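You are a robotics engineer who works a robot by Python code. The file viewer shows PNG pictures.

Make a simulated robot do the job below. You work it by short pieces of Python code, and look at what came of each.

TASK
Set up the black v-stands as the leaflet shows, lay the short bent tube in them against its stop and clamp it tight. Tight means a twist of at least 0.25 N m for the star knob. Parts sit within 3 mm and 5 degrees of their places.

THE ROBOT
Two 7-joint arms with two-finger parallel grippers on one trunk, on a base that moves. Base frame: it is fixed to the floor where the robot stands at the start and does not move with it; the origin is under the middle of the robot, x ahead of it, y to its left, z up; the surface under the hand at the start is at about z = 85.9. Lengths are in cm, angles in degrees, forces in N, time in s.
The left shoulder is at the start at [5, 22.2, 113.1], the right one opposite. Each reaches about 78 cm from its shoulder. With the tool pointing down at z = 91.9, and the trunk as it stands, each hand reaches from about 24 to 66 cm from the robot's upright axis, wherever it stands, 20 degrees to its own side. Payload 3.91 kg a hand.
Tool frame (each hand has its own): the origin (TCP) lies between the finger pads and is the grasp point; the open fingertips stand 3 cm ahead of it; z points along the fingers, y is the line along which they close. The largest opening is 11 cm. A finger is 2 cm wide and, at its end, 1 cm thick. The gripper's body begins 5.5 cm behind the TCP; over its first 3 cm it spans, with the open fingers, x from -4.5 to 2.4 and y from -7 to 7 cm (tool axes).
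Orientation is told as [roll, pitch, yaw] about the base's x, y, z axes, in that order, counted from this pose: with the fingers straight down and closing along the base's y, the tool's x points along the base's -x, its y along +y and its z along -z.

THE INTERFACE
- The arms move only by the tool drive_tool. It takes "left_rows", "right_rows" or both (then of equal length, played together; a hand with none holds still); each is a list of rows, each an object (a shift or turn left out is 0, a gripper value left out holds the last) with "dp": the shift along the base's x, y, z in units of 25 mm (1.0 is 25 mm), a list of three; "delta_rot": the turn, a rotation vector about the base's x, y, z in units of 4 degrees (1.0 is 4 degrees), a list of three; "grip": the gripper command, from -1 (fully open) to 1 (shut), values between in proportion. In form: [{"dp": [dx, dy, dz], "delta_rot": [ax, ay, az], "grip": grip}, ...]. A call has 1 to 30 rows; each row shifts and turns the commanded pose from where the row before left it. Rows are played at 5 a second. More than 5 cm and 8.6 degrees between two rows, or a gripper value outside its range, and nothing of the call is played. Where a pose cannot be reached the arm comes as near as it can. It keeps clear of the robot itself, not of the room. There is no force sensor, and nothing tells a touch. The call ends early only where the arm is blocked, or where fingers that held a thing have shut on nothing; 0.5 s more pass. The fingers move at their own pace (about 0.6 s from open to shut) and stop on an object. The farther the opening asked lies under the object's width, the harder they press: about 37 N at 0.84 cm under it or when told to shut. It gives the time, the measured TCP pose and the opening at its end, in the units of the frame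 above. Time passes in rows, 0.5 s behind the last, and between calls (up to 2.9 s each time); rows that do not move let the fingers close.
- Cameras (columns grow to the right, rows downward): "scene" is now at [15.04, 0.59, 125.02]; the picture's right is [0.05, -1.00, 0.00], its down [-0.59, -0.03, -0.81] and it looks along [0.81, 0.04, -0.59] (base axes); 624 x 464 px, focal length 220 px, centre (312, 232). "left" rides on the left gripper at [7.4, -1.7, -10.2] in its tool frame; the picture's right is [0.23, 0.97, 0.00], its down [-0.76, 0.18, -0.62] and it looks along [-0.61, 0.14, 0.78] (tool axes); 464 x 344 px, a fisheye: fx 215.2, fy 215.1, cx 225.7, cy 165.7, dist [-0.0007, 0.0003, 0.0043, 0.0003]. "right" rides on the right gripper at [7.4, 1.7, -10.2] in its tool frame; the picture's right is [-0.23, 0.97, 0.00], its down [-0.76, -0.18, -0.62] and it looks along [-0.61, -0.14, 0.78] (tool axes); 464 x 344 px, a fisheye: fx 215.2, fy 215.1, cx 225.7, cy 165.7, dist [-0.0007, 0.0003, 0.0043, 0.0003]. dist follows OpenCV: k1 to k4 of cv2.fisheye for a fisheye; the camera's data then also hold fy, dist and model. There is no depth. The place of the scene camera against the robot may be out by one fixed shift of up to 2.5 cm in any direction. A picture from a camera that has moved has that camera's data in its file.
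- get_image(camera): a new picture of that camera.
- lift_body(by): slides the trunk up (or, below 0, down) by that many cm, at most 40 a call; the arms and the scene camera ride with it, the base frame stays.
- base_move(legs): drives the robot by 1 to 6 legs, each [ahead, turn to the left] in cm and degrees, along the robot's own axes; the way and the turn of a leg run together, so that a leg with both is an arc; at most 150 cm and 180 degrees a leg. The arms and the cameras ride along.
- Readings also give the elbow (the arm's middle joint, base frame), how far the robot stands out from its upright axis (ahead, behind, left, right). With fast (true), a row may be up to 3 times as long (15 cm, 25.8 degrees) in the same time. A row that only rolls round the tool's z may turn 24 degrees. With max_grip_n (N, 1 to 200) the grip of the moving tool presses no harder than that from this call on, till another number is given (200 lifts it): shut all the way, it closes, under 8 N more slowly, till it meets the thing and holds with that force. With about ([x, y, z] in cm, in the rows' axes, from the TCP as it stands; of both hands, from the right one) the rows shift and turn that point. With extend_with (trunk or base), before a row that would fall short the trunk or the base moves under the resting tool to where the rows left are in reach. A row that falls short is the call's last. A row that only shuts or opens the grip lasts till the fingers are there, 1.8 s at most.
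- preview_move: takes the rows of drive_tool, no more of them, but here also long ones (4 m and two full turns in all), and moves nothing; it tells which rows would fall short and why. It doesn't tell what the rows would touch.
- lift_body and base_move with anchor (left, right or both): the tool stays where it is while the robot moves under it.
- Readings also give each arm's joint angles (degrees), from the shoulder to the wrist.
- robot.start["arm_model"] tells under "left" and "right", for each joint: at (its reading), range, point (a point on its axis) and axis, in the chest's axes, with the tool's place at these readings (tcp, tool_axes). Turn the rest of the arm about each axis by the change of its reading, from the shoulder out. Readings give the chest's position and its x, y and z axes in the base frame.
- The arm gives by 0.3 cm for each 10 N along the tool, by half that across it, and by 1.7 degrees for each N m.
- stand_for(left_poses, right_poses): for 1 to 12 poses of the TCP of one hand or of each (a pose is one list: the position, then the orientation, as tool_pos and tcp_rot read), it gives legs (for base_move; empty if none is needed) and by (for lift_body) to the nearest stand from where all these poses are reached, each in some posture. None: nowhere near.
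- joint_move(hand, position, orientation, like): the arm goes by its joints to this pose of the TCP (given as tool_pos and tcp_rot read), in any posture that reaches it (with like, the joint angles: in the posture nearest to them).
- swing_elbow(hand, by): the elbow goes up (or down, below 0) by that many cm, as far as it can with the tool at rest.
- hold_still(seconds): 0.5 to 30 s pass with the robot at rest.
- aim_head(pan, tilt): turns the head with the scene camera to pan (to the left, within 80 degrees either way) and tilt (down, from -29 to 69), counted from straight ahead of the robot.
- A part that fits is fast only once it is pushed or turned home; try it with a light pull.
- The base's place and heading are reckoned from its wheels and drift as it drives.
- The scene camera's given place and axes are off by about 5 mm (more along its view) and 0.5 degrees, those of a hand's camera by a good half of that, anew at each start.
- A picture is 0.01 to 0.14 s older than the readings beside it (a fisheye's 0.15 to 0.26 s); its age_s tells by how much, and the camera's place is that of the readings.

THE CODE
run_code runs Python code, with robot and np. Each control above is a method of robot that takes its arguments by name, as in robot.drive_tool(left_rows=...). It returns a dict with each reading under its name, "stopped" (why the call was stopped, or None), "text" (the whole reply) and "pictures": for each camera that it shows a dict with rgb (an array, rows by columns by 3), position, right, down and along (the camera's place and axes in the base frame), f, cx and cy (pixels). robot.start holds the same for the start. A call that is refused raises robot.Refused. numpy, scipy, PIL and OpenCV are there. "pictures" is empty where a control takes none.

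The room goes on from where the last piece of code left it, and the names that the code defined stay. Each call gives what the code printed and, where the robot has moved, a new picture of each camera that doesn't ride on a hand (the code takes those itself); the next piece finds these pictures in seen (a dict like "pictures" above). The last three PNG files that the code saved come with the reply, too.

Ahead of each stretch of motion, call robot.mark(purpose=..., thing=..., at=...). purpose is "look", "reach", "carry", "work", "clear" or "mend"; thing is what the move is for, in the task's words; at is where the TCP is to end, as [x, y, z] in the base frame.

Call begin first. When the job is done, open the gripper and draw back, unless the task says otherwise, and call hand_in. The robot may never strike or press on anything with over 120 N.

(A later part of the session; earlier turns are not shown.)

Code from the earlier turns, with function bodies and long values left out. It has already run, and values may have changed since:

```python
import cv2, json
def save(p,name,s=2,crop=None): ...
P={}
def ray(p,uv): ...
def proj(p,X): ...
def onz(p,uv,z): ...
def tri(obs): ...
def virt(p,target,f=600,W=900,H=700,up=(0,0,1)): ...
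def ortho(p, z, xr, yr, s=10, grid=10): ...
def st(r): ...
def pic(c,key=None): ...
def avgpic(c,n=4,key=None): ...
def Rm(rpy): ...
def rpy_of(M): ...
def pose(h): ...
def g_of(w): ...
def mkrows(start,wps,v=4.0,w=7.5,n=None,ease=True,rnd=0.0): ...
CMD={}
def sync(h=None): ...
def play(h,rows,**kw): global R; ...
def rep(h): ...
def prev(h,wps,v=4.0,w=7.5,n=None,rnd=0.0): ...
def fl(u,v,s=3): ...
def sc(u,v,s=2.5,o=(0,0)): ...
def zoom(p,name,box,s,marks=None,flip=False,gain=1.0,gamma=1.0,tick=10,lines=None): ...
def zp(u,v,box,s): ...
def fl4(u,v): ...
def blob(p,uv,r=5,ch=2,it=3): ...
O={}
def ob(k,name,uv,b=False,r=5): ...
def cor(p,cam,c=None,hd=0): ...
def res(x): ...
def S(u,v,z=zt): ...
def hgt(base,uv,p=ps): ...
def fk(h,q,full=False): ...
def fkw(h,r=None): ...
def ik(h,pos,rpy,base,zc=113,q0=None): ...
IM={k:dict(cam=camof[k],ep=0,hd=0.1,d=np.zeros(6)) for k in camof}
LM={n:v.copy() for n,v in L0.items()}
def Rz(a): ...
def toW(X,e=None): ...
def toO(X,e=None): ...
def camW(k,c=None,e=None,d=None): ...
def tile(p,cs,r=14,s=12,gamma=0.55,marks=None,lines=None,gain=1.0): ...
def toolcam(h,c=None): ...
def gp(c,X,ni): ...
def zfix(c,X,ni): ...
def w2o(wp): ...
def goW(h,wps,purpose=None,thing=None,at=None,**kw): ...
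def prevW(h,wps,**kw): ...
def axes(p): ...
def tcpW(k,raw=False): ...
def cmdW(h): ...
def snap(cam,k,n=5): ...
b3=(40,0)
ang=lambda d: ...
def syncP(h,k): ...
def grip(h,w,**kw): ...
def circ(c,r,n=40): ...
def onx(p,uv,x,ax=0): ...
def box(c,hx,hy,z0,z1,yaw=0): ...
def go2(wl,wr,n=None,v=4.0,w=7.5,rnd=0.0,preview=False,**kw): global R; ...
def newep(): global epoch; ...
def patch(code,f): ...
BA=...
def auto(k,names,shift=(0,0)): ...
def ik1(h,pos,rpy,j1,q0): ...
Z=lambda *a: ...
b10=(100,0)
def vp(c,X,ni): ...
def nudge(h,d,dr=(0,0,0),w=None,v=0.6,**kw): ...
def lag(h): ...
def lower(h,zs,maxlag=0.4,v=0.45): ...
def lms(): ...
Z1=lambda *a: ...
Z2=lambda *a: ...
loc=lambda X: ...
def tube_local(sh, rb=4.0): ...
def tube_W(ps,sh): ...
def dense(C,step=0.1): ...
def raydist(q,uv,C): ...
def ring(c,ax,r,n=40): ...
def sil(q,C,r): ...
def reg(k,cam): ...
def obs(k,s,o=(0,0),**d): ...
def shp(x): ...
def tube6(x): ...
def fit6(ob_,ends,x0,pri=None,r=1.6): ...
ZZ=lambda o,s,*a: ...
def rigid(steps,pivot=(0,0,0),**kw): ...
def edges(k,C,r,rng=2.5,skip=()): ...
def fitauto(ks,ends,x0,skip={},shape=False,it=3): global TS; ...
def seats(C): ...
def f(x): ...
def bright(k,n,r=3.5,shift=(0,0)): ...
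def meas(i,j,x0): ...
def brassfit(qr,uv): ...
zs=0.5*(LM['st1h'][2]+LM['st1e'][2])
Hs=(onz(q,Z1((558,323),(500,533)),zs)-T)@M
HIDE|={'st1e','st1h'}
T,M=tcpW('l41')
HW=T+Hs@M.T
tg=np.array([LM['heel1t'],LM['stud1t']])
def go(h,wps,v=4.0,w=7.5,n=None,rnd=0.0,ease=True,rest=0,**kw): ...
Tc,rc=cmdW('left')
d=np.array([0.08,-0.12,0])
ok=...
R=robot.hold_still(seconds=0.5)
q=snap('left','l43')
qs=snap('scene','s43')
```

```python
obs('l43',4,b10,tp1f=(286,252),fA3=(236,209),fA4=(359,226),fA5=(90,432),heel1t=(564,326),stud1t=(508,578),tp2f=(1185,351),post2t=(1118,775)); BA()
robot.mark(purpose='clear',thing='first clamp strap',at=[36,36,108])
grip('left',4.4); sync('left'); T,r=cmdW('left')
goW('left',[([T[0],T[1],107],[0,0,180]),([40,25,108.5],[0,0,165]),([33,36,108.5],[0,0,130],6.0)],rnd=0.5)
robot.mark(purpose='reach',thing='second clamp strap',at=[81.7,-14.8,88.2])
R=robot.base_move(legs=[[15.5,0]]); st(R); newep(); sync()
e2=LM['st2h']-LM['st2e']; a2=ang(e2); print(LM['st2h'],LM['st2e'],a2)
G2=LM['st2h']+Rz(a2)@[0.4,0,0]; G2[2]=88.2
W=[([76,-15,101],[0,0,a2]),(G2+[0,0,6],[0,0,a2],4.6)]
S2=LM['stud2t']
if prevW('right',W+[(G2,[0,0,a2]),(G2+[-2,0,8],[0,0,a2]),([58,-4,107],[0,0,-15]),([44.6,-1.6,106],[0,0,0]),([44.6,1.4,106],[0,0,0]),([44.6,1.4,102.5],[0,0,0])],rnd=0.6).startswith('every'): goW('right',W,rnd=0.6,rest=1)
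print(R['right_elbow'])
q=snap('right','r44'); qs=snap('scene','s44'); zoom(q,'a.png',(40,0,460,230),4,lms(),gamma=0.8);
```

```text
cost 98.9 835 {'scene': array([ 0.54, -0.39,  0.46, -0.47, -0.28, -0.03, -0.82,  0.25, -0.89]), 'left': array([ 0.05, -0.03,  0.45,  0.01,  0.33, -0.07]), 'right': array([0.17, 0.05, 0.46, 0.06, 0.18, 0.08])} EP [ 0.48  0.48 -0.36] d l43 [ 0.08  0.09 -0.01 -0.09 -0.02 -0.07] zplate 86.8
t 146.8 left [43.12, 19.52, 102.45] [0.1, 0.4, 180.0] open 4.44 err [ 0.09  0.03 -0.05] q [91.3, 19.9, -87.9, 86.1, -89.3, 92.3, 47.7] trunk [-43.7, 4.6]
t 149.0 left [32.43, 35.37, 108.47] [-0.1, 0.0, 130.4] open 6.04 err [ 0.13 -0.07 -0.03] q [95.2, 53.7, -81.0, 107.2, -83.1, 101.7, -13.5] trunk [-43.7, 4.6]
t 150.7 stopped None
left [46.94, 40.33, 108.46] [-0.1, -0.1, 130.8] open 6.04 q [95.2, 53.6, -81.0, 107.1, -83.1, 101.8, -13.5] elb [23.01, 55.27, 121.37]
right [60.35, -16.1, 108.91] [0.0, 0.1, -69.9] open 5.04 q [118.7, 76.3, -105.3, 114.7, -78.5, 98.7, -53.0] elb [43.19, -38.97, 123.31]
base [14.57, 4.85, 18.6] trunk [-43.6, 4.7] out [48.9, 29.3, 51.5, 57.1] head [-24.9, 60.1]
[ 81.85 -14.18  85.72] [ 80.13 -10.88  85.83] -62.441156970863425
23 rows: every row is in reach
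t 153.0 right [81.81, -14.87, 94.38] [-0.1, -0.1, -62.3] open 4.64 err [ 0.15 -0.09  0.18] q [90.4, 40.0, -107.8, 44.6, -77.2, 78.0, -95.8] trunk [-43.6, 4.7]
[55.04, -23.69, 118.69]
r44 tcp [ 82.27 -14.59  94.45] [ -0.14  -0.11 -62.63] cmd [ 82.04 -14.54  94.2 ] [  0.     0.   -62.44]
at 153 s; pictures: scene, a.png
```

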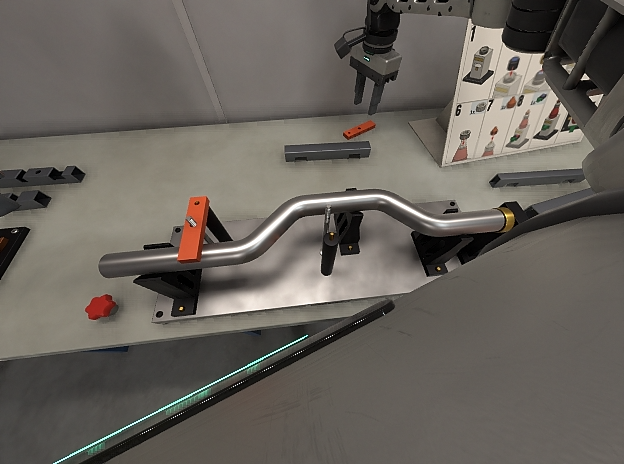

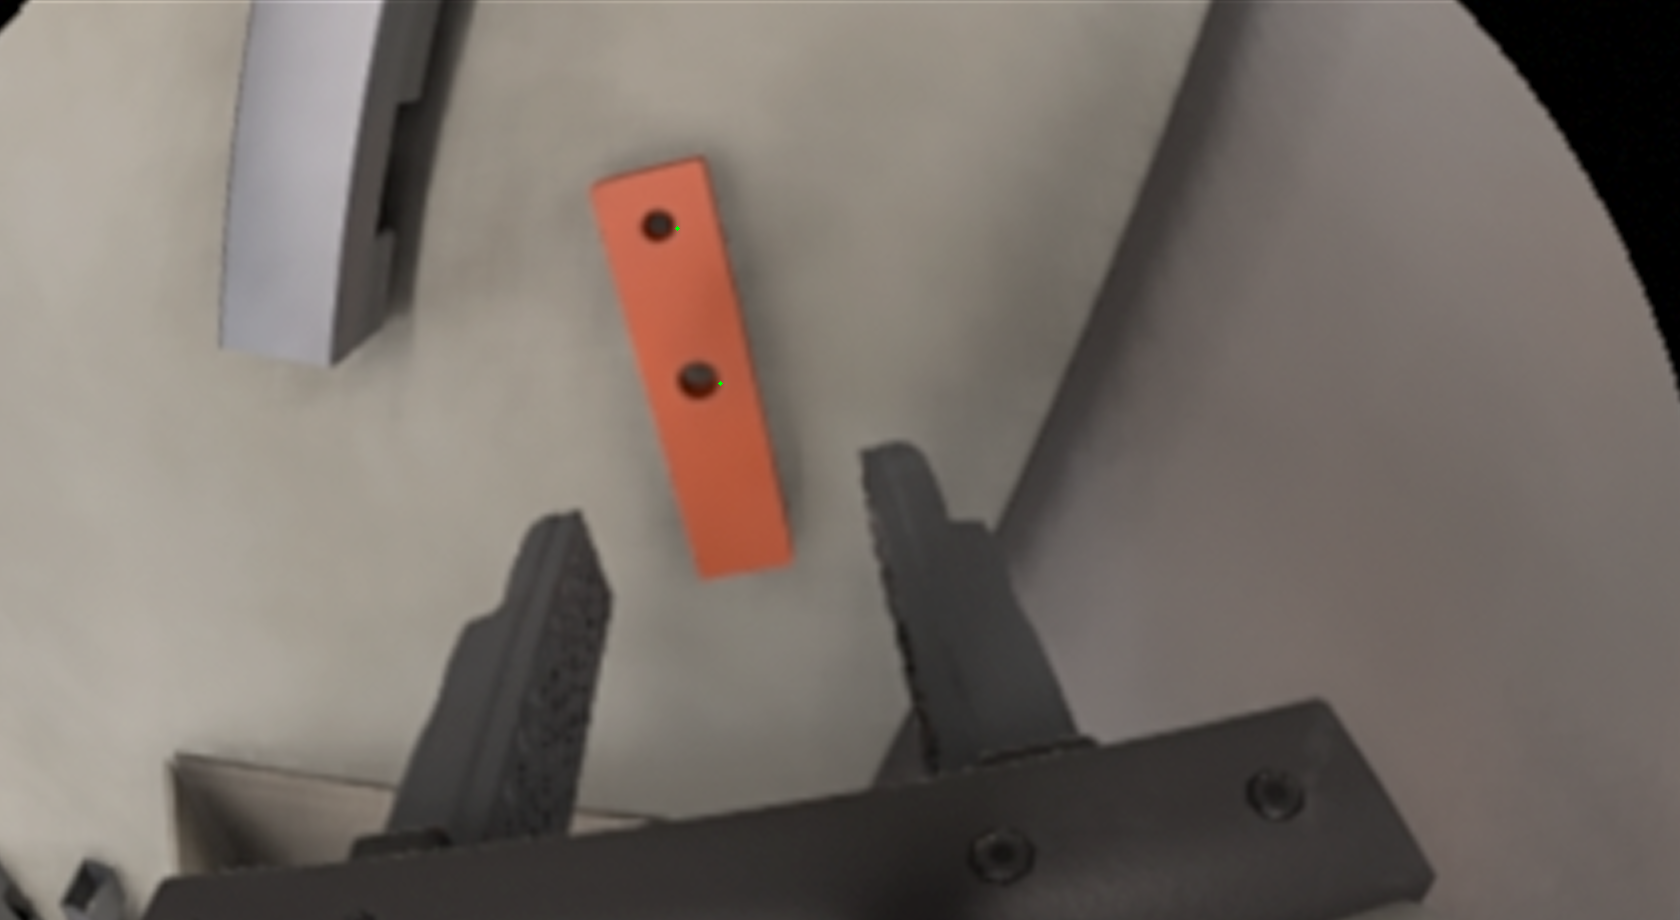

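```python
Z3=lambda *a: [zp(u,v,b3,4) for u,v in a]
obs('r44',4,b3,st2e=(657,226),st2h=(697,381)); auto('s44',['sFL','sBL']); obs('s44',1,k1=(100,305.5),sBR=(451.5,204),tp3n=(438,268.5),tp1=(180.5,308)); BA()
q=camW('r44'); C4=onz(q,Z3((590,186),(706,157),(795,564),(701,580)),zs); Hw=onz(q,Z3((657,226),(697,381)),zs)
a2=ang(C4[2]+C4[3]-C4[0]-C4[1]); print(a2,Hw,(C4-Hw[1])@Rz(a2),(Hw-Hw[1])@Rz(a2))
G2=Hw[1]+Rz(a2)@[0.4,0,0]; G2[2]=88.22
Tc,rc=cmdW('right'); off=Tc-tcpW('r44')[0]; print(off)
goW('right',[(G2+off*0.7,[0,0,a2],4.0)],v=2.4)
grip('right',0)
q=snap('right','r45'); zoom(q,'a.png',(100,0,400,230),4,None,gamma=0.8);
```

```text
sFL [-0.3  1.7]; sBL [-0.   1.1]; 
cost 101.0 851 {'scene': array([ 0.55, -0.34,  0.47, -0.47, -0.27, -0.03, -0.79,  0.26, -0.85]), 'left': array([ 0.05, -0.03,  0.45,  0.01,  0.33, -0.07]), 'right': array([0.17, 0.05, 0.47, 0.06, 0.18, 0.08])} EP [ 0.8   0.47 -0.24] d s44 [-0.03  0.01  0.08 -0.03 -0.03 -0.01] zplate 86.8
-63.74868439673854 [[ 80.09 -10.84  85.93]
 [ 81.71 -14.1   85.93]] [[-4.85 -1.15  0.  ]
 [-4.88  1.3   0.  ]
 [ 5.24  1.29  0.  ]
 [ 5.22 -1.13  0.  ]] [[-3.65 -0.01  0.  ]
 [ 0.    0.    0.  ]]
[-0.26  0.07 -0.25]
t 154.2 right [81.08, -14.66, 88.06] [-0.2, 0.1, -63.1] open 4.04 err [0.11 0.07 0.02] q [83.1, 38.6, -107.5, 43.0, -77.4, 71.4, -94.9] trunk [-43.6, 4.7]
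t 154.7 right [81.07, -14.67, 88.06] [-0.1, 0.0, -63.7] open 2.32 err [0.1  0.06 0.02] q [83.1, 38.7, -107.5, 43.0, -77.4, 71.4, -94.5] trunk [-43.6, 4.7]
r45 tcp [ 81.8  -14.32  88.24] [ -0.06  -0.03 -64.02] cmd [ 81.71 -14.42  88.04] [  0.     0.   -63.75]
at 155 s; pictures: scene, a.png
```

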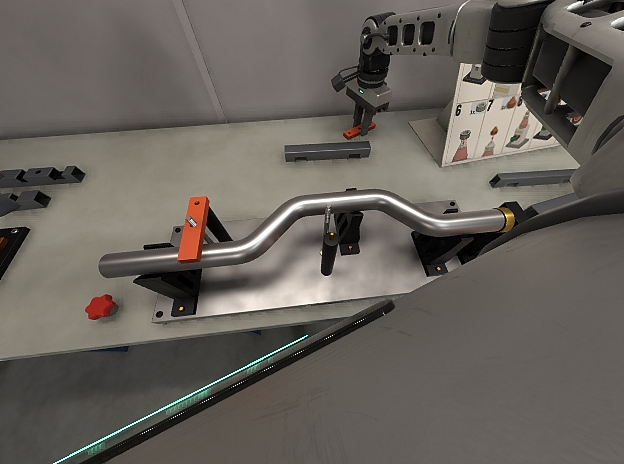

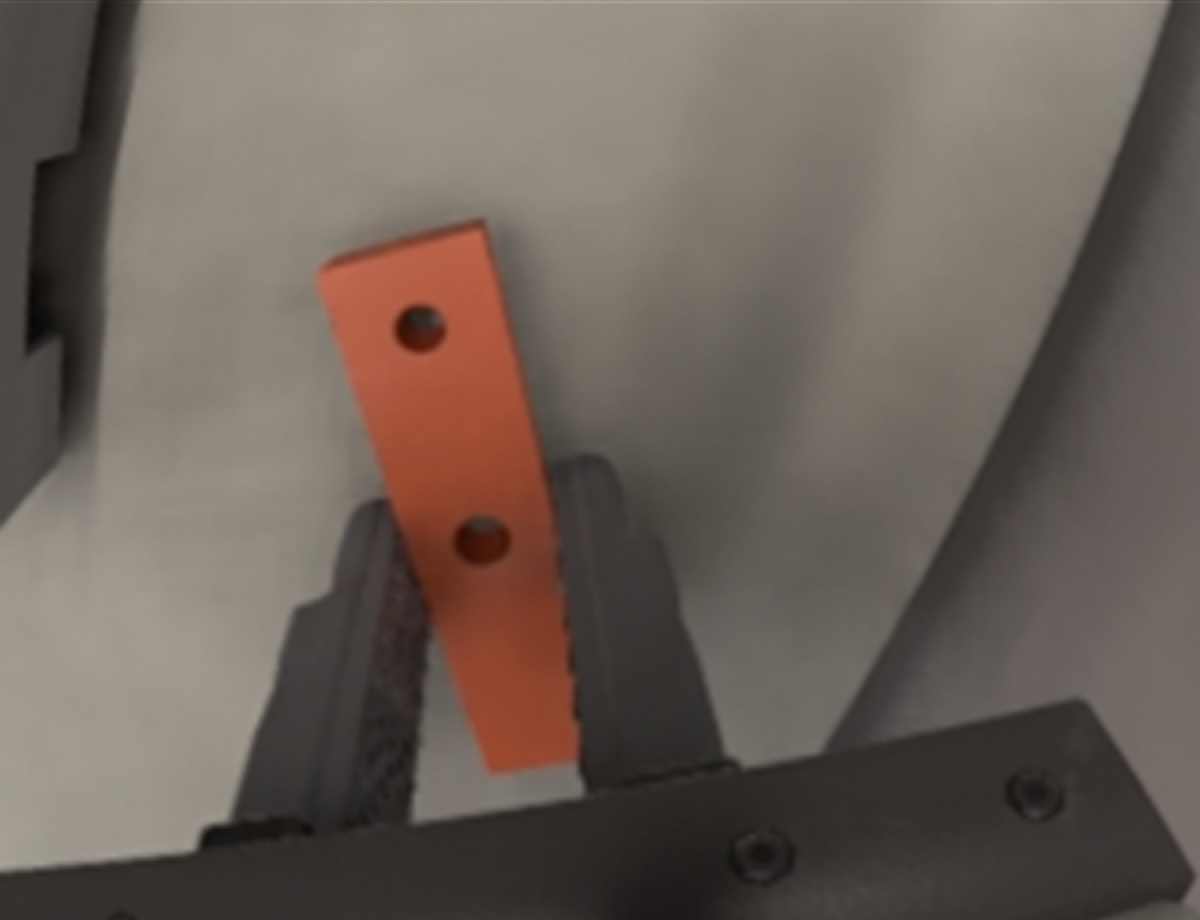

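```python
HIDE|={'st2e','st2h'}
q=camW('r45'); T,M=tcpW('r45'); Hs2=(onz(q,Z1((420,329),(482,540)),zs)-T)@M; C4=(onz(q,Z1((317,271),(481,225),(490,776)),zs)-T)@M; print(Hs2,C4)
S2=LM['stud2t'].copy(); Th=np.array([S2[0]+Hs2[1,0],S2[1]-Hs2[1,1],105.8])
W=[(G2+[-1.5,0.5,7],[0,0,a2+3]),([60,-3,106.8],[0,0,-18]),(Th+[2,0,1.0],[0,0,0]),(Th,[0,0,0])]
if prevW('right',W,rnd=0.7,v=3.6).startswith('every'): goW('right',W,'carry','second clamp strap',at=Th-[0,0,3],rnd=0.7,v=3.6,rest=2)
q=snap('right','r46'); qs=snap('scene','s46'); zoom(q,'a.png',(0,0,464,230),3.5,lms(),gamma=0.8);
```

```text
[[ 3.84 -0.11  2.3 ]
 [ 0.17 -0.09  2.31]] [[ 5.09 -1.3   2.3 ]
 [ 5.13  1.1   2.3 ]
 [-5.2  -1.26  2.31]]
15 rows: every row is in reach
t 158.3 right [43.48, 1.4, 105.93] [-0.3, 0.1, 0.0] open 2.32 err [-0.01  0.35  0.13] q [113.6, 43.7, -99.1, 139.7, -73.1, 82.3, -67.8] trunk [-43.6, 4.7]
r46 tcp [ 44.39   1.78 105.85] [-0.26 -0.   -0.28] cmd [ 44.29   1.53 105.8 ] [0. 0. 0.]
at 158 s; pictures: scene, a.png
```

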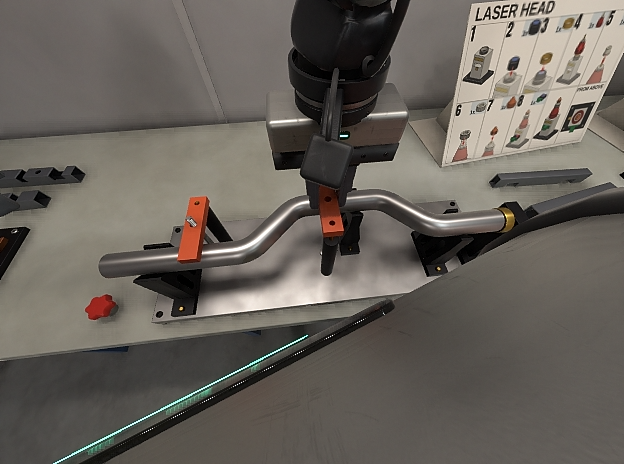

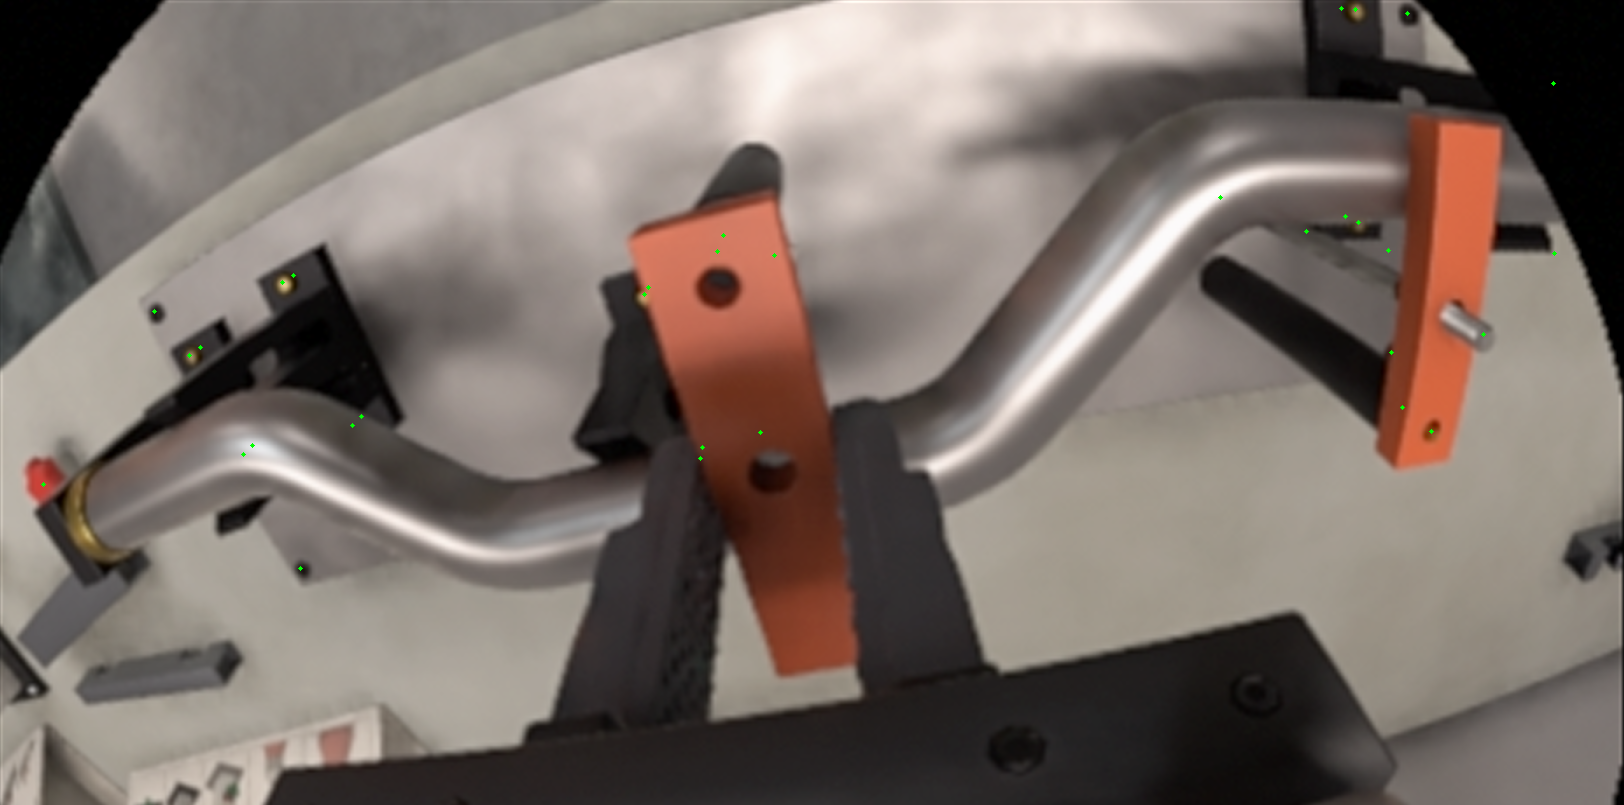

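```python
auto('r46',['sFR','sBR']); obs('r46',3.5,tp3n=(284,285),tp4n=(191,357),tp1=(1357,12),stud1t=(1485,339),heel1t=(1433,432),sFL=(1410,14),tp2n=(645,297))
BA(); T,M=tcpW('r46'); tc=toolcam('right')
Hs2=onz(tc,Z1((420,329),(482,540)),2.08); print(Hs2)
print(T,rpy_of(M)); HW=T+Hs2@M.T; tg=np.array([LM['heel2t'],LM['stud2t']]); print(HW,tg,tg-HW)
q=camW('r46'); zoom(q,'a.png',(165,25,255,100),10,None,gamma=0.6,lines=[circ(LM['post2t'],1.07),circ([*LM['post2t'][:2],86.75],1.07),circ(HW[0],0.38)]);
auto('s46',['sFL','sBL']); O.update({('s46',n):O[('s44',n)]+O[('s46','sFL')]-O[('s44','sFL')] for n in ['sBR','tp3n','k1']}); BA(False)
zoom(camW('s46'),'b.png',(305,185,365,285),10,None,gamma=0.6,lines=[circ([*LM['post2t'][:2],86.75],1.07),circ(HW[0],0.38),circ(HW[1],0.48)]);
```

```text
sFR [0.5 0.4]; sBR [0.6 0.3]; 
cost 102.9 869 {'scene': array([ 0.54, -0.36,  0.45, -0.47, -0.27, -0.03, -0.79,  0.25, -0.88]), 'left': array([ 0.05, -0.03,  0.45,  0.  ,  0.32, -0.07]), 'right': array([0.17, 0.05, 0.46, 0.05, 0.16, 0.08])} EP [ 0.75  0.49 -0.27] d r46 [-0.03  0.   -0.04 -0.12  0.   -0.04] zplate 86.81
[[ 3.9  -0.08  2.08]
 [ 0.3  -0.06  2.08]]
[ 44.31   1.78 105.81] [-0.38 -0.01 -0.35]
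[[ 40.41   1.71 103.73]
 [ 44.02   1.71 103.73]] [[ 40.53   1.43 100.72]
 [ 44.12   1.43 101.99]] [[ 0.12 -0.28 -3.01]
 [ 0.1  -0.27 -1.75]]
sFL [-0.   0.4]; sBL [-0.   0.2];
at 158 s; pictures: a.png, b.png
```

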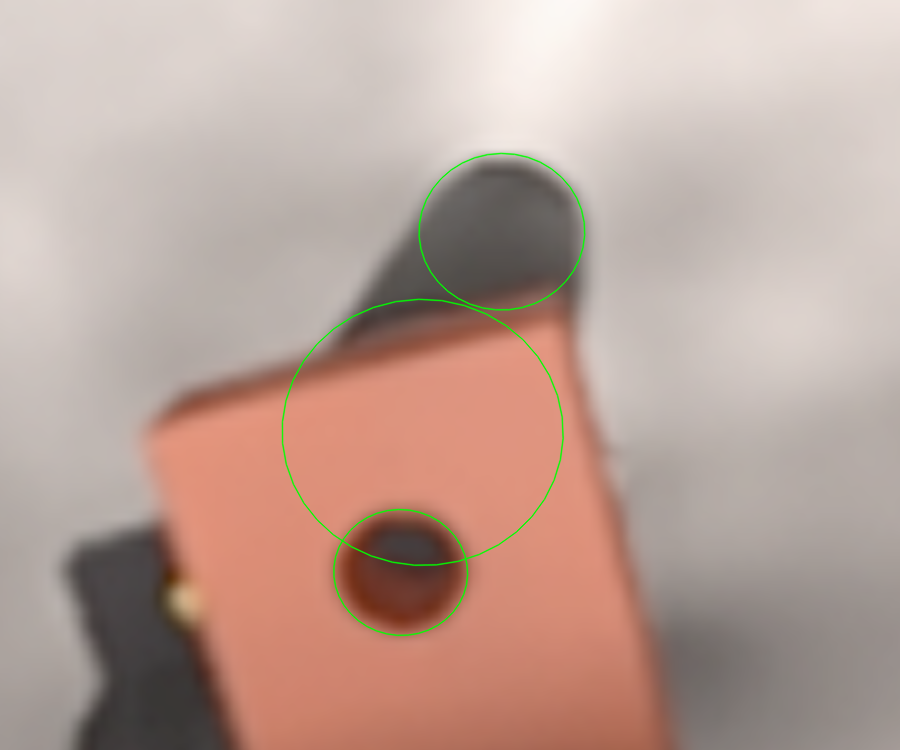

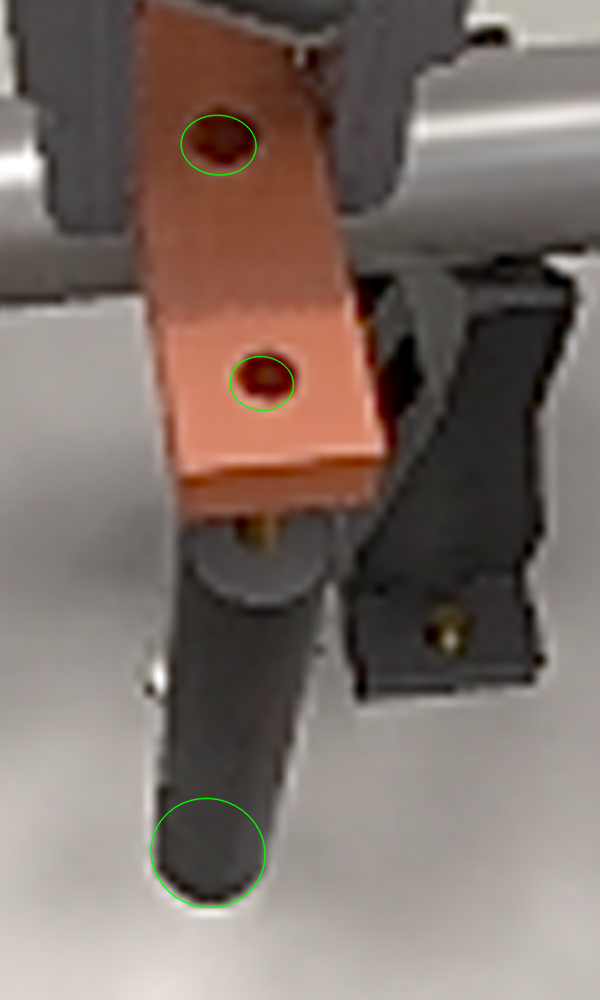

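```python
def track(k,ref,names,hw=5,srch=4):
    a=cv2.resize(P[ref]['rgb'],None,fx=4,fy=4,interpolation=cv2.INTER_CUBIC).astype(np.float32); b=cv2.resize(P[k]['rgb'],None,fx=4,fy=4,interpolation=cv2.INTER_CUBIC).astype(np.float32)
    q=camW(k); f=lambda u:(float(u[0]*4+1.5),float(u[1]*4+1.5))
    for n in names:
        u0=O[(ref,n)]; u1=proj(q,LM[n])[0]
        t=cv2.getRectSubPix(a,(8*hw+1,8*hw+1),f(u0)); w=cv2.getRectSubPix(b,(8*(hw+srch)+1,8*(hw+srch)+1),f(u1))
        r=cv2.matchTemplate(w,t,cv2.TM_CCOEFF_NORMED); j,i=np.unravel_index(r.argmax(),r.shape); du=np.array([i-4*srch,j-4*srch])/4
        print(n,du,round(float(r.max()),2),end='; ')
        if r.max()>0.75: O[(k,n)]=u1+du
    print()
Tc,rc=cmdW('right'); goW('right',[(Tc+[0.09,-0.2,-0.35],rc)],v=0.3,rest=2)
q=snap('right','r47'); NM=['sFR','sBR','tp3n','tp4n','tp1','stud1t','heel1t','sFL']; track('r47','r46',NM); BA(False)
T,M=tcpW('r47'); HW=T+Hs2@M.T; tg=np.array([LM['heel2t'],LM['stud2t']]); print(T,rpy_of(M),tg-HW)
```

```text
t 159.1 right [43.7, 0.91, 105.7] [-0.4, 0.1, 0.0] open 2.32 err [0.12 0.06 0.25] q [113.1, 44.3, -99.5, 140.0, -73.9, 82.3, -68.2] trunk [-43.6, 4.7]
r47 tcp [ 44.49   1.59 105.78] [-0.23 -0.06 -0.34] cmd [ 44.33   1.35 105.45] [ 0.    0.   -0.03]
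sFR [0.   0.75] 0.99; sBR [0.   0.75] 1.0; tp3n [0. 1.] 0.99; tp4n [-0.25  0.75] 0.99; tp1 [1.75 0.75] 0.96; stud1t [2.5  1.75] 0.97; heel1t [2.25 1.25] 0.99; sFL [1.25 1.  ] 0.71; 
[ 44.45   1.51 105.57] [-0.3   0.03 -0.36] [[-0.01 -0.01 -2.77]
 [-0.02 -0.01 -1.5 ]]
at 159 s; pictures: scene
```

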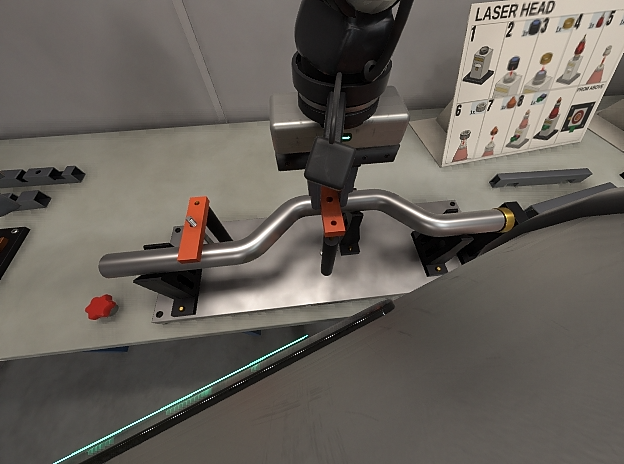

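```python
ok=lower('right',[104.5],maxlag=0.33,v=0.35)
if ok: ok=lower('right',[103.25],maxlag=0.35)
if ok: ok=lower('right',[102.25],maxlag=0.6)
R=robot.hold_still(seconds=0.5); rep('right')
q=snap('right','r48'); qs=snap('scene','s48'); track('r48','r47',NM[:-1]); BA(False); print(tcpW('r48')[0])
zoom(q,'a.png',(100,0,400,200),4,None,gamma=0.7); zoom(qs,'b.png',(285,165,385,285),8,None,gamma=0.7);
```

```text
t 160.6 right [43.69, 0.87, 104.62] [-0.3, 0.0, -0.1] open 2.32 err [0.11 0.02 0.12] q [111.9, 44.3, -100.5, 140.6, -76.2, 81.5, -67.4] trunk [-43.6, 4.7]
t 161.5 right [43.53, 0.83, 103.41] [-0.2, 0.0, -0.1] open 2.32 err [-0.05 -0.02  0.16] q [110.1, 44.2, -102.1, 141.2, -79.3, 80.5, -66.6] trunk [-43.6, 4.7]
t 162.4 right [43.67, 0.87, 102.63] [-0.2, -0.1, -0.2] open 2.32 err [0.09 0.02 0.38] q [108.9, 44.0, -102.9, 141.5, -81.4, 80.0, -66.0] trunk [-43.6, 4.7]
t 162.9 right [43.67, 0.87, 102.63] [-0.2, -0.1, -0.2] open 2.32 err [0.09 0.02 0.38] q [108.9, 44.0, -102.9, 141.5, -81.3, 80.0, -66.0] trunk [-43.6, 4.7]
r48 tcp [ 44.43   1.45 102.72] [-0.12 -0.21 -0.37] cmd [ 44.32   1.32 102.25] [ 0.    0.   -0.03]
sFR [-0.25  0.75] 0.99; sBR [0.   0.25] 0.99; tp3n [-0.5   0.75] 0.98; tp4n [-0.5  0.5] 0.96; tp1 [1. 0.] 0.88; stud1t [2.5  0.75] 0.86; heel1t [1.75 0.  ] 0.98; 
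[ 44.44   1.41 102.57]
at 163 s; pictures: scene, a.png, b.png
```

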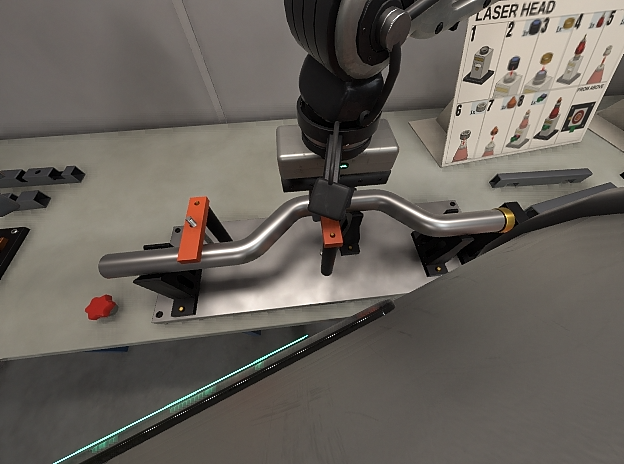

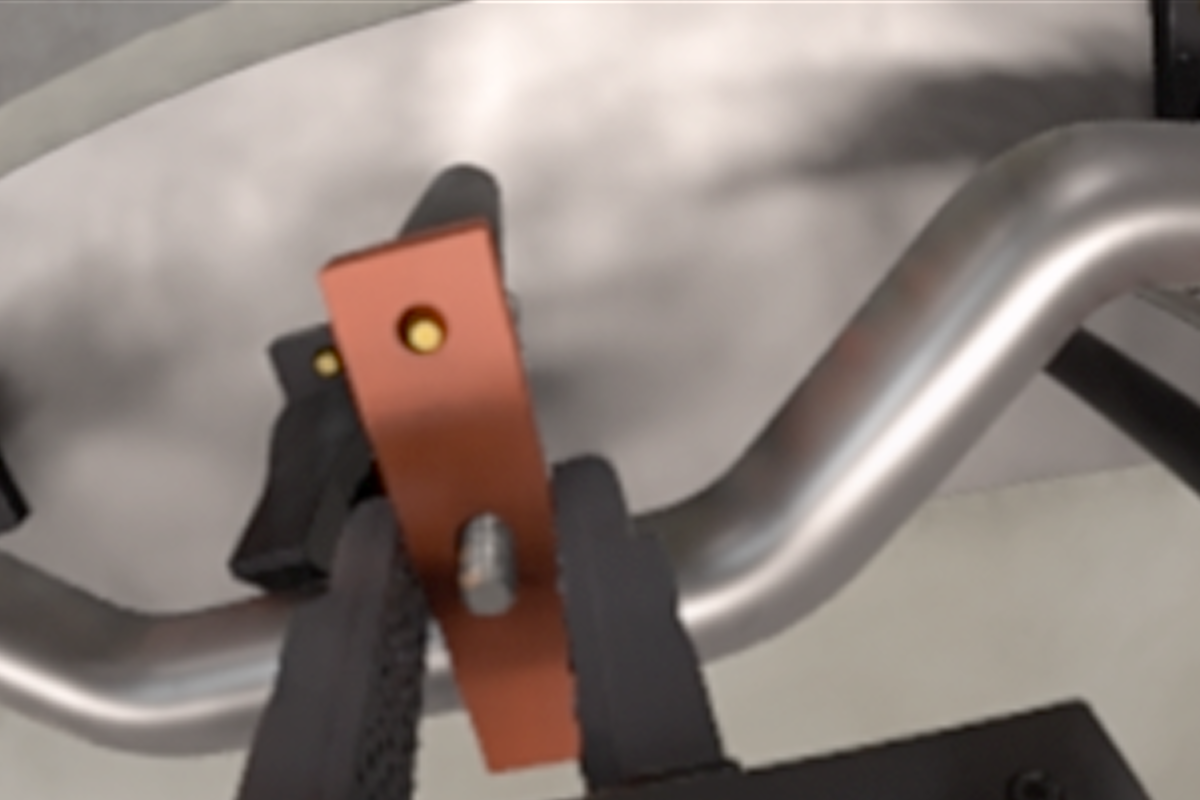

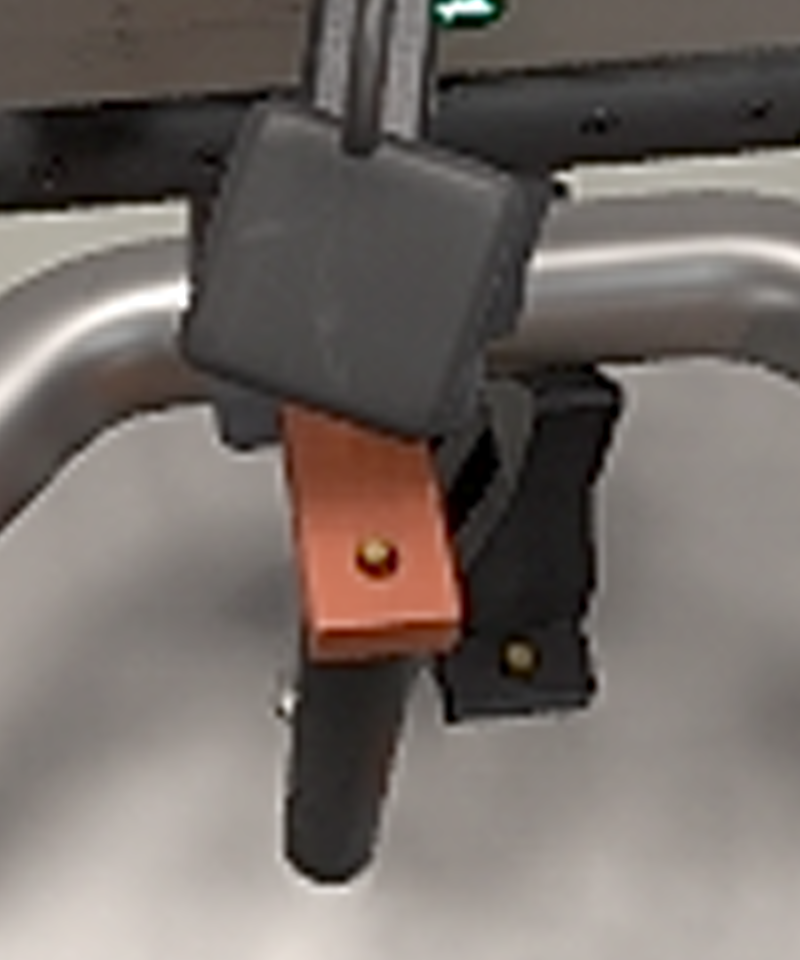

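```python
obs('r48',4,b10,heel2t=(424,336),stud2t=(489,594),tp2n=(326,363)); BA(False)
robot.mark(purpose='clear',thing='second clamp strap',at=[43.6,0.9,108])
grip('right',4.4); sync('right'); T,r=cmdW('right')
goW('right',[([T[0],T[1],107],[0,0,0]),([52,-4,108.5],[0,0,-3],6.0)],rnd=0.5)
robot.mark(purpose='reach',thing='left star knob',at=[37.5,40.1,89.4])
R=robot.base_move(legs=[[-17,-18.6]]); st(R); newep(); sync()
R=robot.aim_head(pan=0,tilt=40)
q=snap('left','l49'); qr=snap('right','r49'); qs=snap('scene','s49')
zoom(q,'a.png',(0,0,464,230),3.5,lms(),gamma=0.7); zoom(qr,'b.png',(0,0,464,230),3.5,lms(),gamma=0.7); zoom(qs,'c.png',(60,120,560,360),3,lms(),gamma=0.7);
```

```text
t 163.4 right [43.23, 0.88, 102.23] [-0.1, -0.2, 0.3] open 4.43 err [-0.35  0.03 -0.02] q [108.6, 43.9, -103.3, 142.1, -82.0, 79.6, -65.7] trunk [-43.6, 4.7]
t 164.9 right [51.59, -4.59, 108.56] [-0.2, 0.2, -2.9] open 6.07 err [ 0.29 -0.17  0.06] q [114.9, 60.1, -98.6, 130.0, -72.1, 92.2, -89.1] trunk [-43.6, 4.7]
t 166.7 stopped None
left [41.14, 25.11, 108.54] [0.0, -0.1, 111.6] open 6.04 q [95.3, 53.5, -81.0, 107.0, -83.0, 101.9, -13.5] elb [23.35, 46.92, 121.59]
right [30.66, -18.81, 108.67] [-0.2, 0.0, -21.9] open 6.07 q [114.8, 60.0, -98.6, 130.2, -72.2, 92.2, -88.8] elb [18.86, -45.03, 126.22]
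base [-1.31, 2.16, -0.7] trunk [-43.5, 4.7] out [48.9, 29.3, 51.5, 53.1] head [-24.9, 60.1]
l49 tcp [ 42.17  25.7  108.47] [ -0.01  -0.11 111.26] cmd [ 41.98  25.58 108.54] [  0.    -0.1  111.31]
r49 tcp [ 31.34 -18.21 108.9 ] [ -0.12  -0.02 -22.33] cmd [ 31.29 -18.29 108.67] [ -0.2    0.   -22.19]
at 168 s; pictures: scene, a.png, b.png, c.png
```

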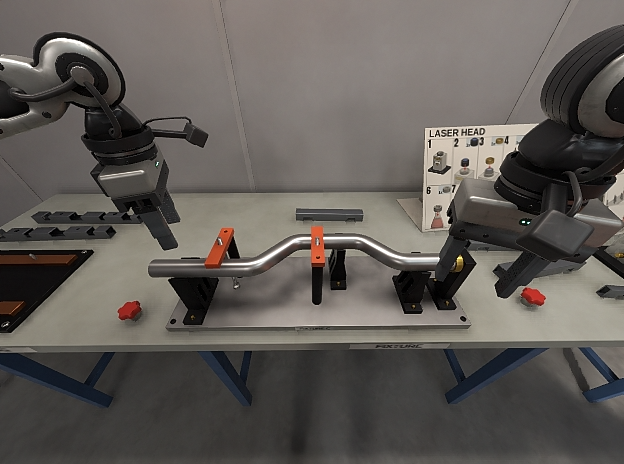

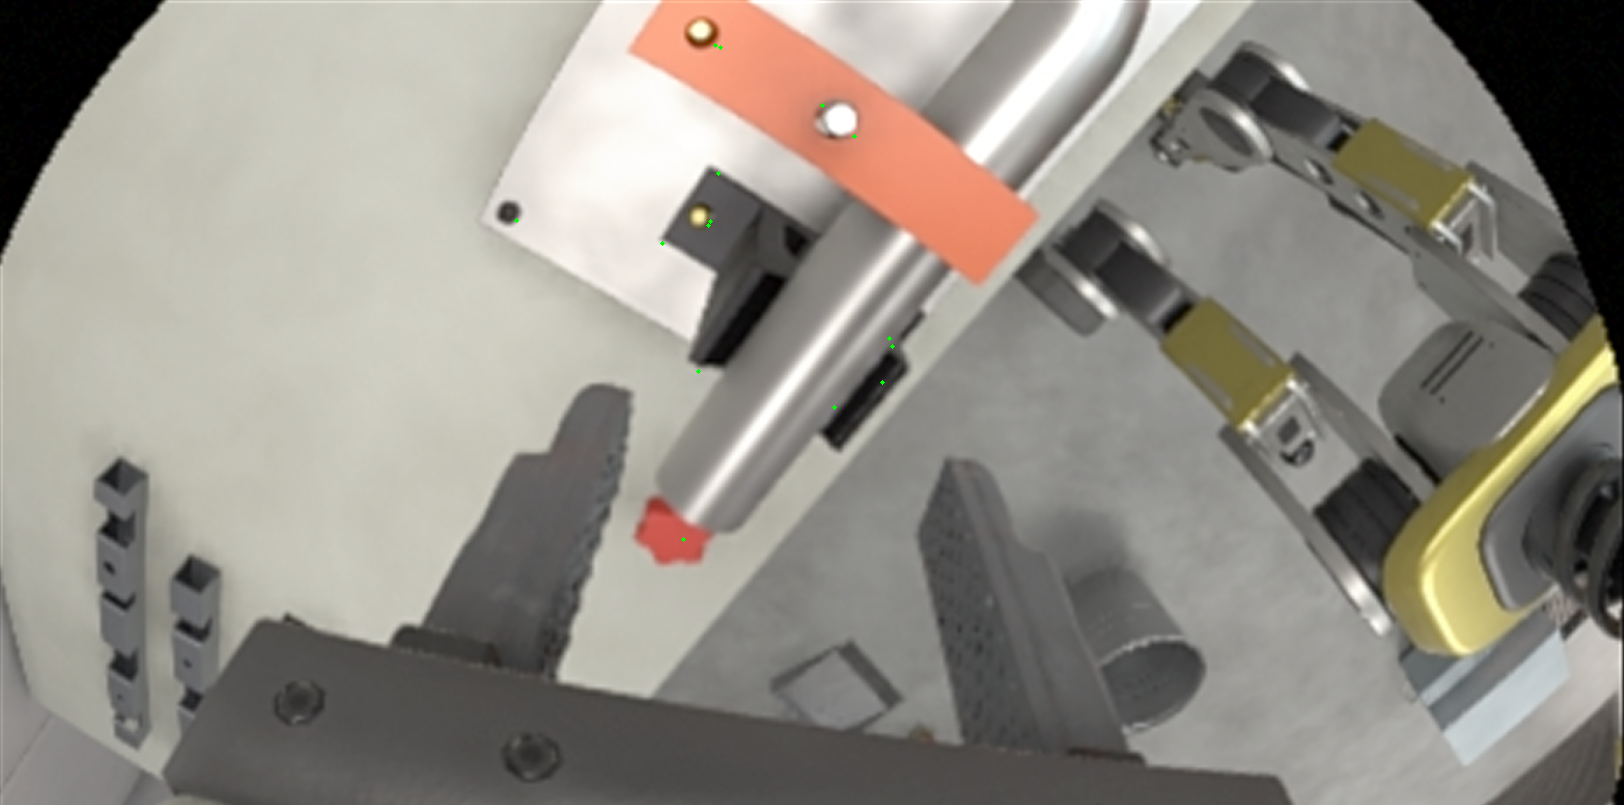

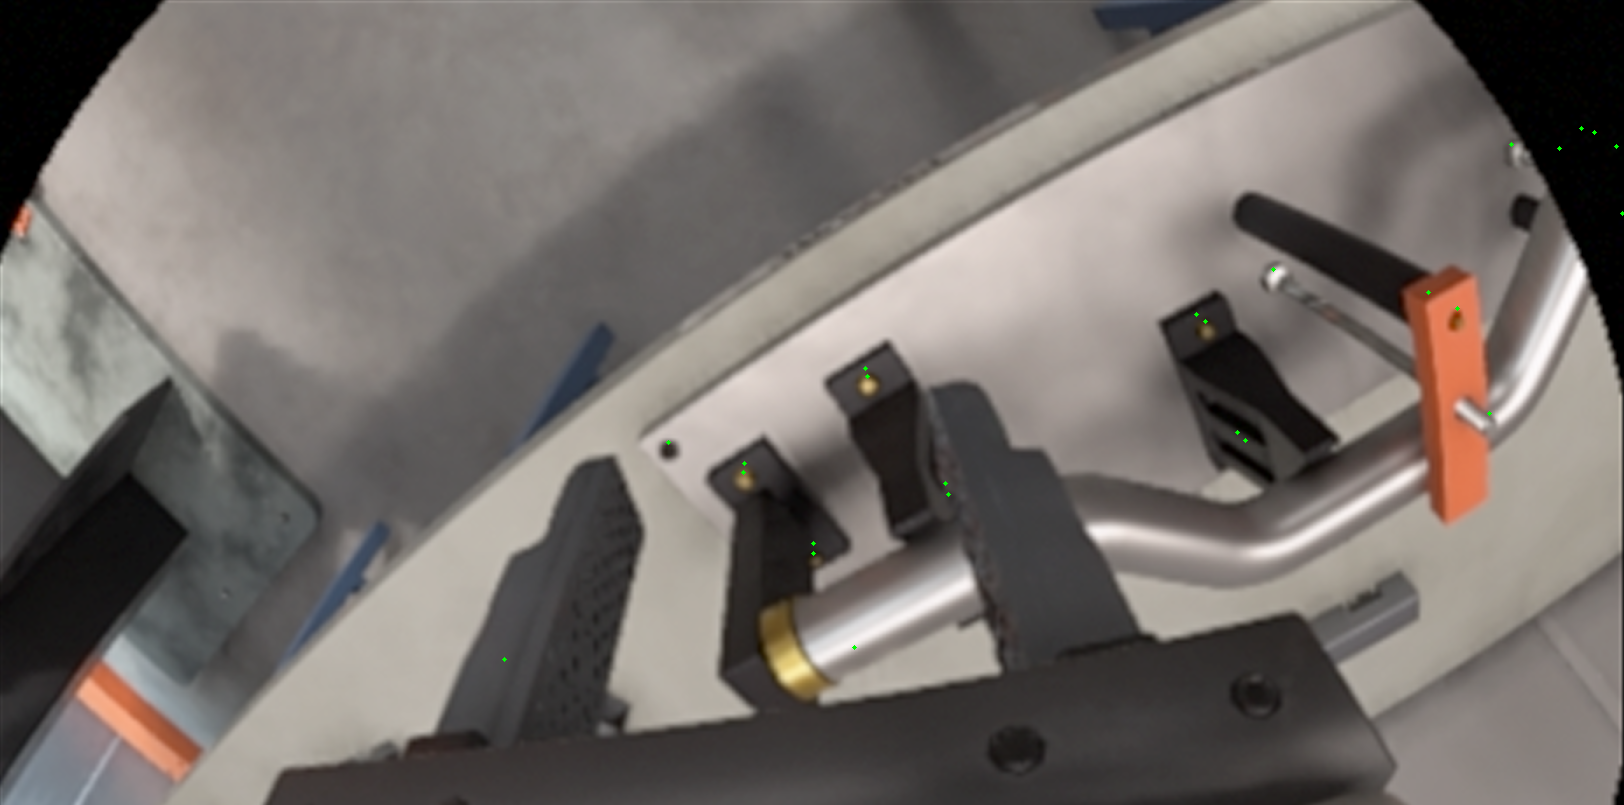

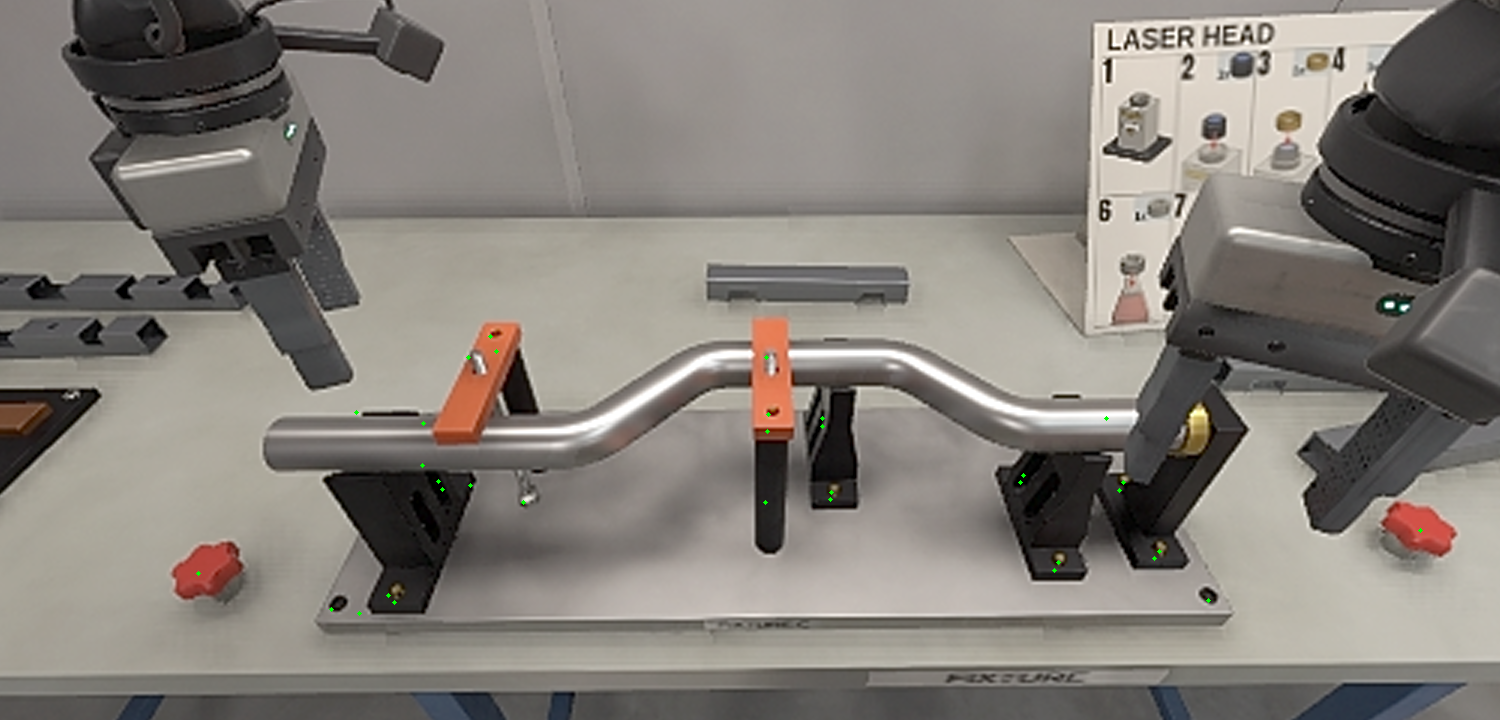

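```python
auto('l49',['sBL'],(-2,-2)); obs('l49',3.5,heel1t=(702,30),stud1t=(842,119),tp1f=(699,216)); auto('r49',['sFR'],(0,2)); obs('r49',3.5,tp4n=(744,481),tp3n=(868,387),tp2n=(1208,332),stud2b=(1275,276),stud2t=(1489,426),heel2t=(1459,322)); obs('s49',3,(60,120),sFL=(337,604),sFR=(1208,596),k1=(206,568),k2=(1420,527)); BA(); syncP('left','l49'); syncP('right','r49')
print(cmdW('left'),cmdW('right'))
for k in ['stud1t','stud2t','k1','k2','heel1t','heel2t']: print(k,LM[k])
```

```text
sBL [-2.3 -2.4]; 
sFR [0.  2.3]; 
cost 115.6 943 {'scene': array([ 0.53, -0.35,  0.42, -0.47, -0.25, -0.02, -0.76,  0.26, -0.87]), 'left': array([ 0.05, -0.03,  0.45,  0.02,  0.32, -0.06]), 'right': array([0.18, 0.05, 0.47, 0.04, 0.14, 0.09])} EP [ 0.36  0.62 -0.15] d s49 [-0.01 -0.    0.01  0.05  0.01 -0.04] zplate 86.82
(array([ 41.73,  25.84, 108.47]), array([  0.06,  -0.13, 111.41])) (array([ 31.05, -18.06, 108.73]), array([ -0.1 ,   0.04, -22.2 ]))
stud1t [ 44.36  19.95 102.  ]
stud2t [ 44.13   1.44 102.  ]
k1 [38.22 40.54 87.67]
k2 [ 40.62 -45.9   87.72]
heel1t [ 47.91  19.94 100.72]
heel2t [ 40.54   1.43 100.75]
at 168 s; pictures: none, as the robot has not moved
```

```python
print(list(P.keys()))
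q=snap('scene','s50')
zoom(q,'a.png',(0,60,624,464),2.4,marks=[LM['k1'],LM['k2'],LM['stud1t'],LM['stud2t']])
for k in P:
    if k in IM:
        try:
            q=camW(k)
            for n in ['k1','k2']:
                uv=proj(q,LM[n])[0]; d=np.linalg.norm(LM[n]-q['position'])
                if 0<uv[0]<q['rgb'].shape[1] and 0<uv[1]<q['rgb'].shape[0] and d<45: print(k,n,uv.round(),round(d,1))
        except Exception as e: pass
```

```text
['scene', 'left', 'right', 's_r', 'leaf1', 'leaf2', 'leaf3', 'leaf0', 'leaf4', 's2', 'l2', 'r2', 'l3', 's3', 'l4', 'l5', 's5', 'l6', 's6', 'l7', 's7', 'r7', 'l8', 's8', 'l9', 'l10', 'l11', 's11', 'l12', 'l13', 's13', 'l14', 'l15', 's15', 'l16', 's16', 'l17', 'l18', 's18', 'l19', 'l20', 's20', 'l21', 's21', 'l22', 'l23', 's23', 'l24', 's24', 'l25', 's25', 'r25', 'l26', 'l27', 'r27', 'l28', 'r28', 's28', 'l29', 's29', 'l30', 'r30', 's30', 'r31', 's32', 'l33', 'r33', 's33', 'l34', 'r34', 's34', 'l35', 'r35', 's35', 'l36', 'r36', 's36', 'l37', 'r37', 's37', 'l38', 'l39', 's39', 'l40', 's40', 'l41', 's41', 'l42', 'l43', 's43', 'r44', 's44', 'r45', 'r46', 's46', 'r47', 'r48', 's48', 'l49', 'r49', 's49']
l2 k1 [245.  63.] 37.1
l5 k1 [350. 109.] 26.1
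l6 k1 [358. 116.] 24.8
l7 k1 [356.  54.] 35.0
l8 k1 [356.  53.] 34.8
l9 k1 [420. 148.] 43.9
l10 k1 [437. 169.] 41.4
l18 k2 [21. 63.] 34.0
l19 k2 [15. 64.] 33.3
l20 k2 [ 9. 67.] 32.7
l23 k2 [60. 27.] 28.8
l24 k2 [48. 36.] 27.3
r30 k2 [151. 249.] 40.5
r31 k2 [143. 288.] 37.9
r33 k2 [248. 197.] 44.1
l34 k1 [104. 215.] 44.0
r34 k2 [251. 225.] 38.3
l35 k1 [103. 217.] 44.0
r35 k2 [250. 226.] 37.9
l36 k1 [102. 217.] 44.0
r36 k2 [249. 227.] 37.9
l37 k1 [344.  22.] 19.5
l38 k1 [398.  32.] 14.2
l39 k1 [102. 100.] 35.3
l40 k1 [85. 95.] 36.0
l41 k1 [86. 95.] 36.0
l42 k1 [83. 98.] 35.4
l43 k1 [ 75. 103.] 33.8
r48 k1 [460.  26.] 44.7
l49 k1 [193. 152.] 37.7
at 168 s; pictures: a.png
```

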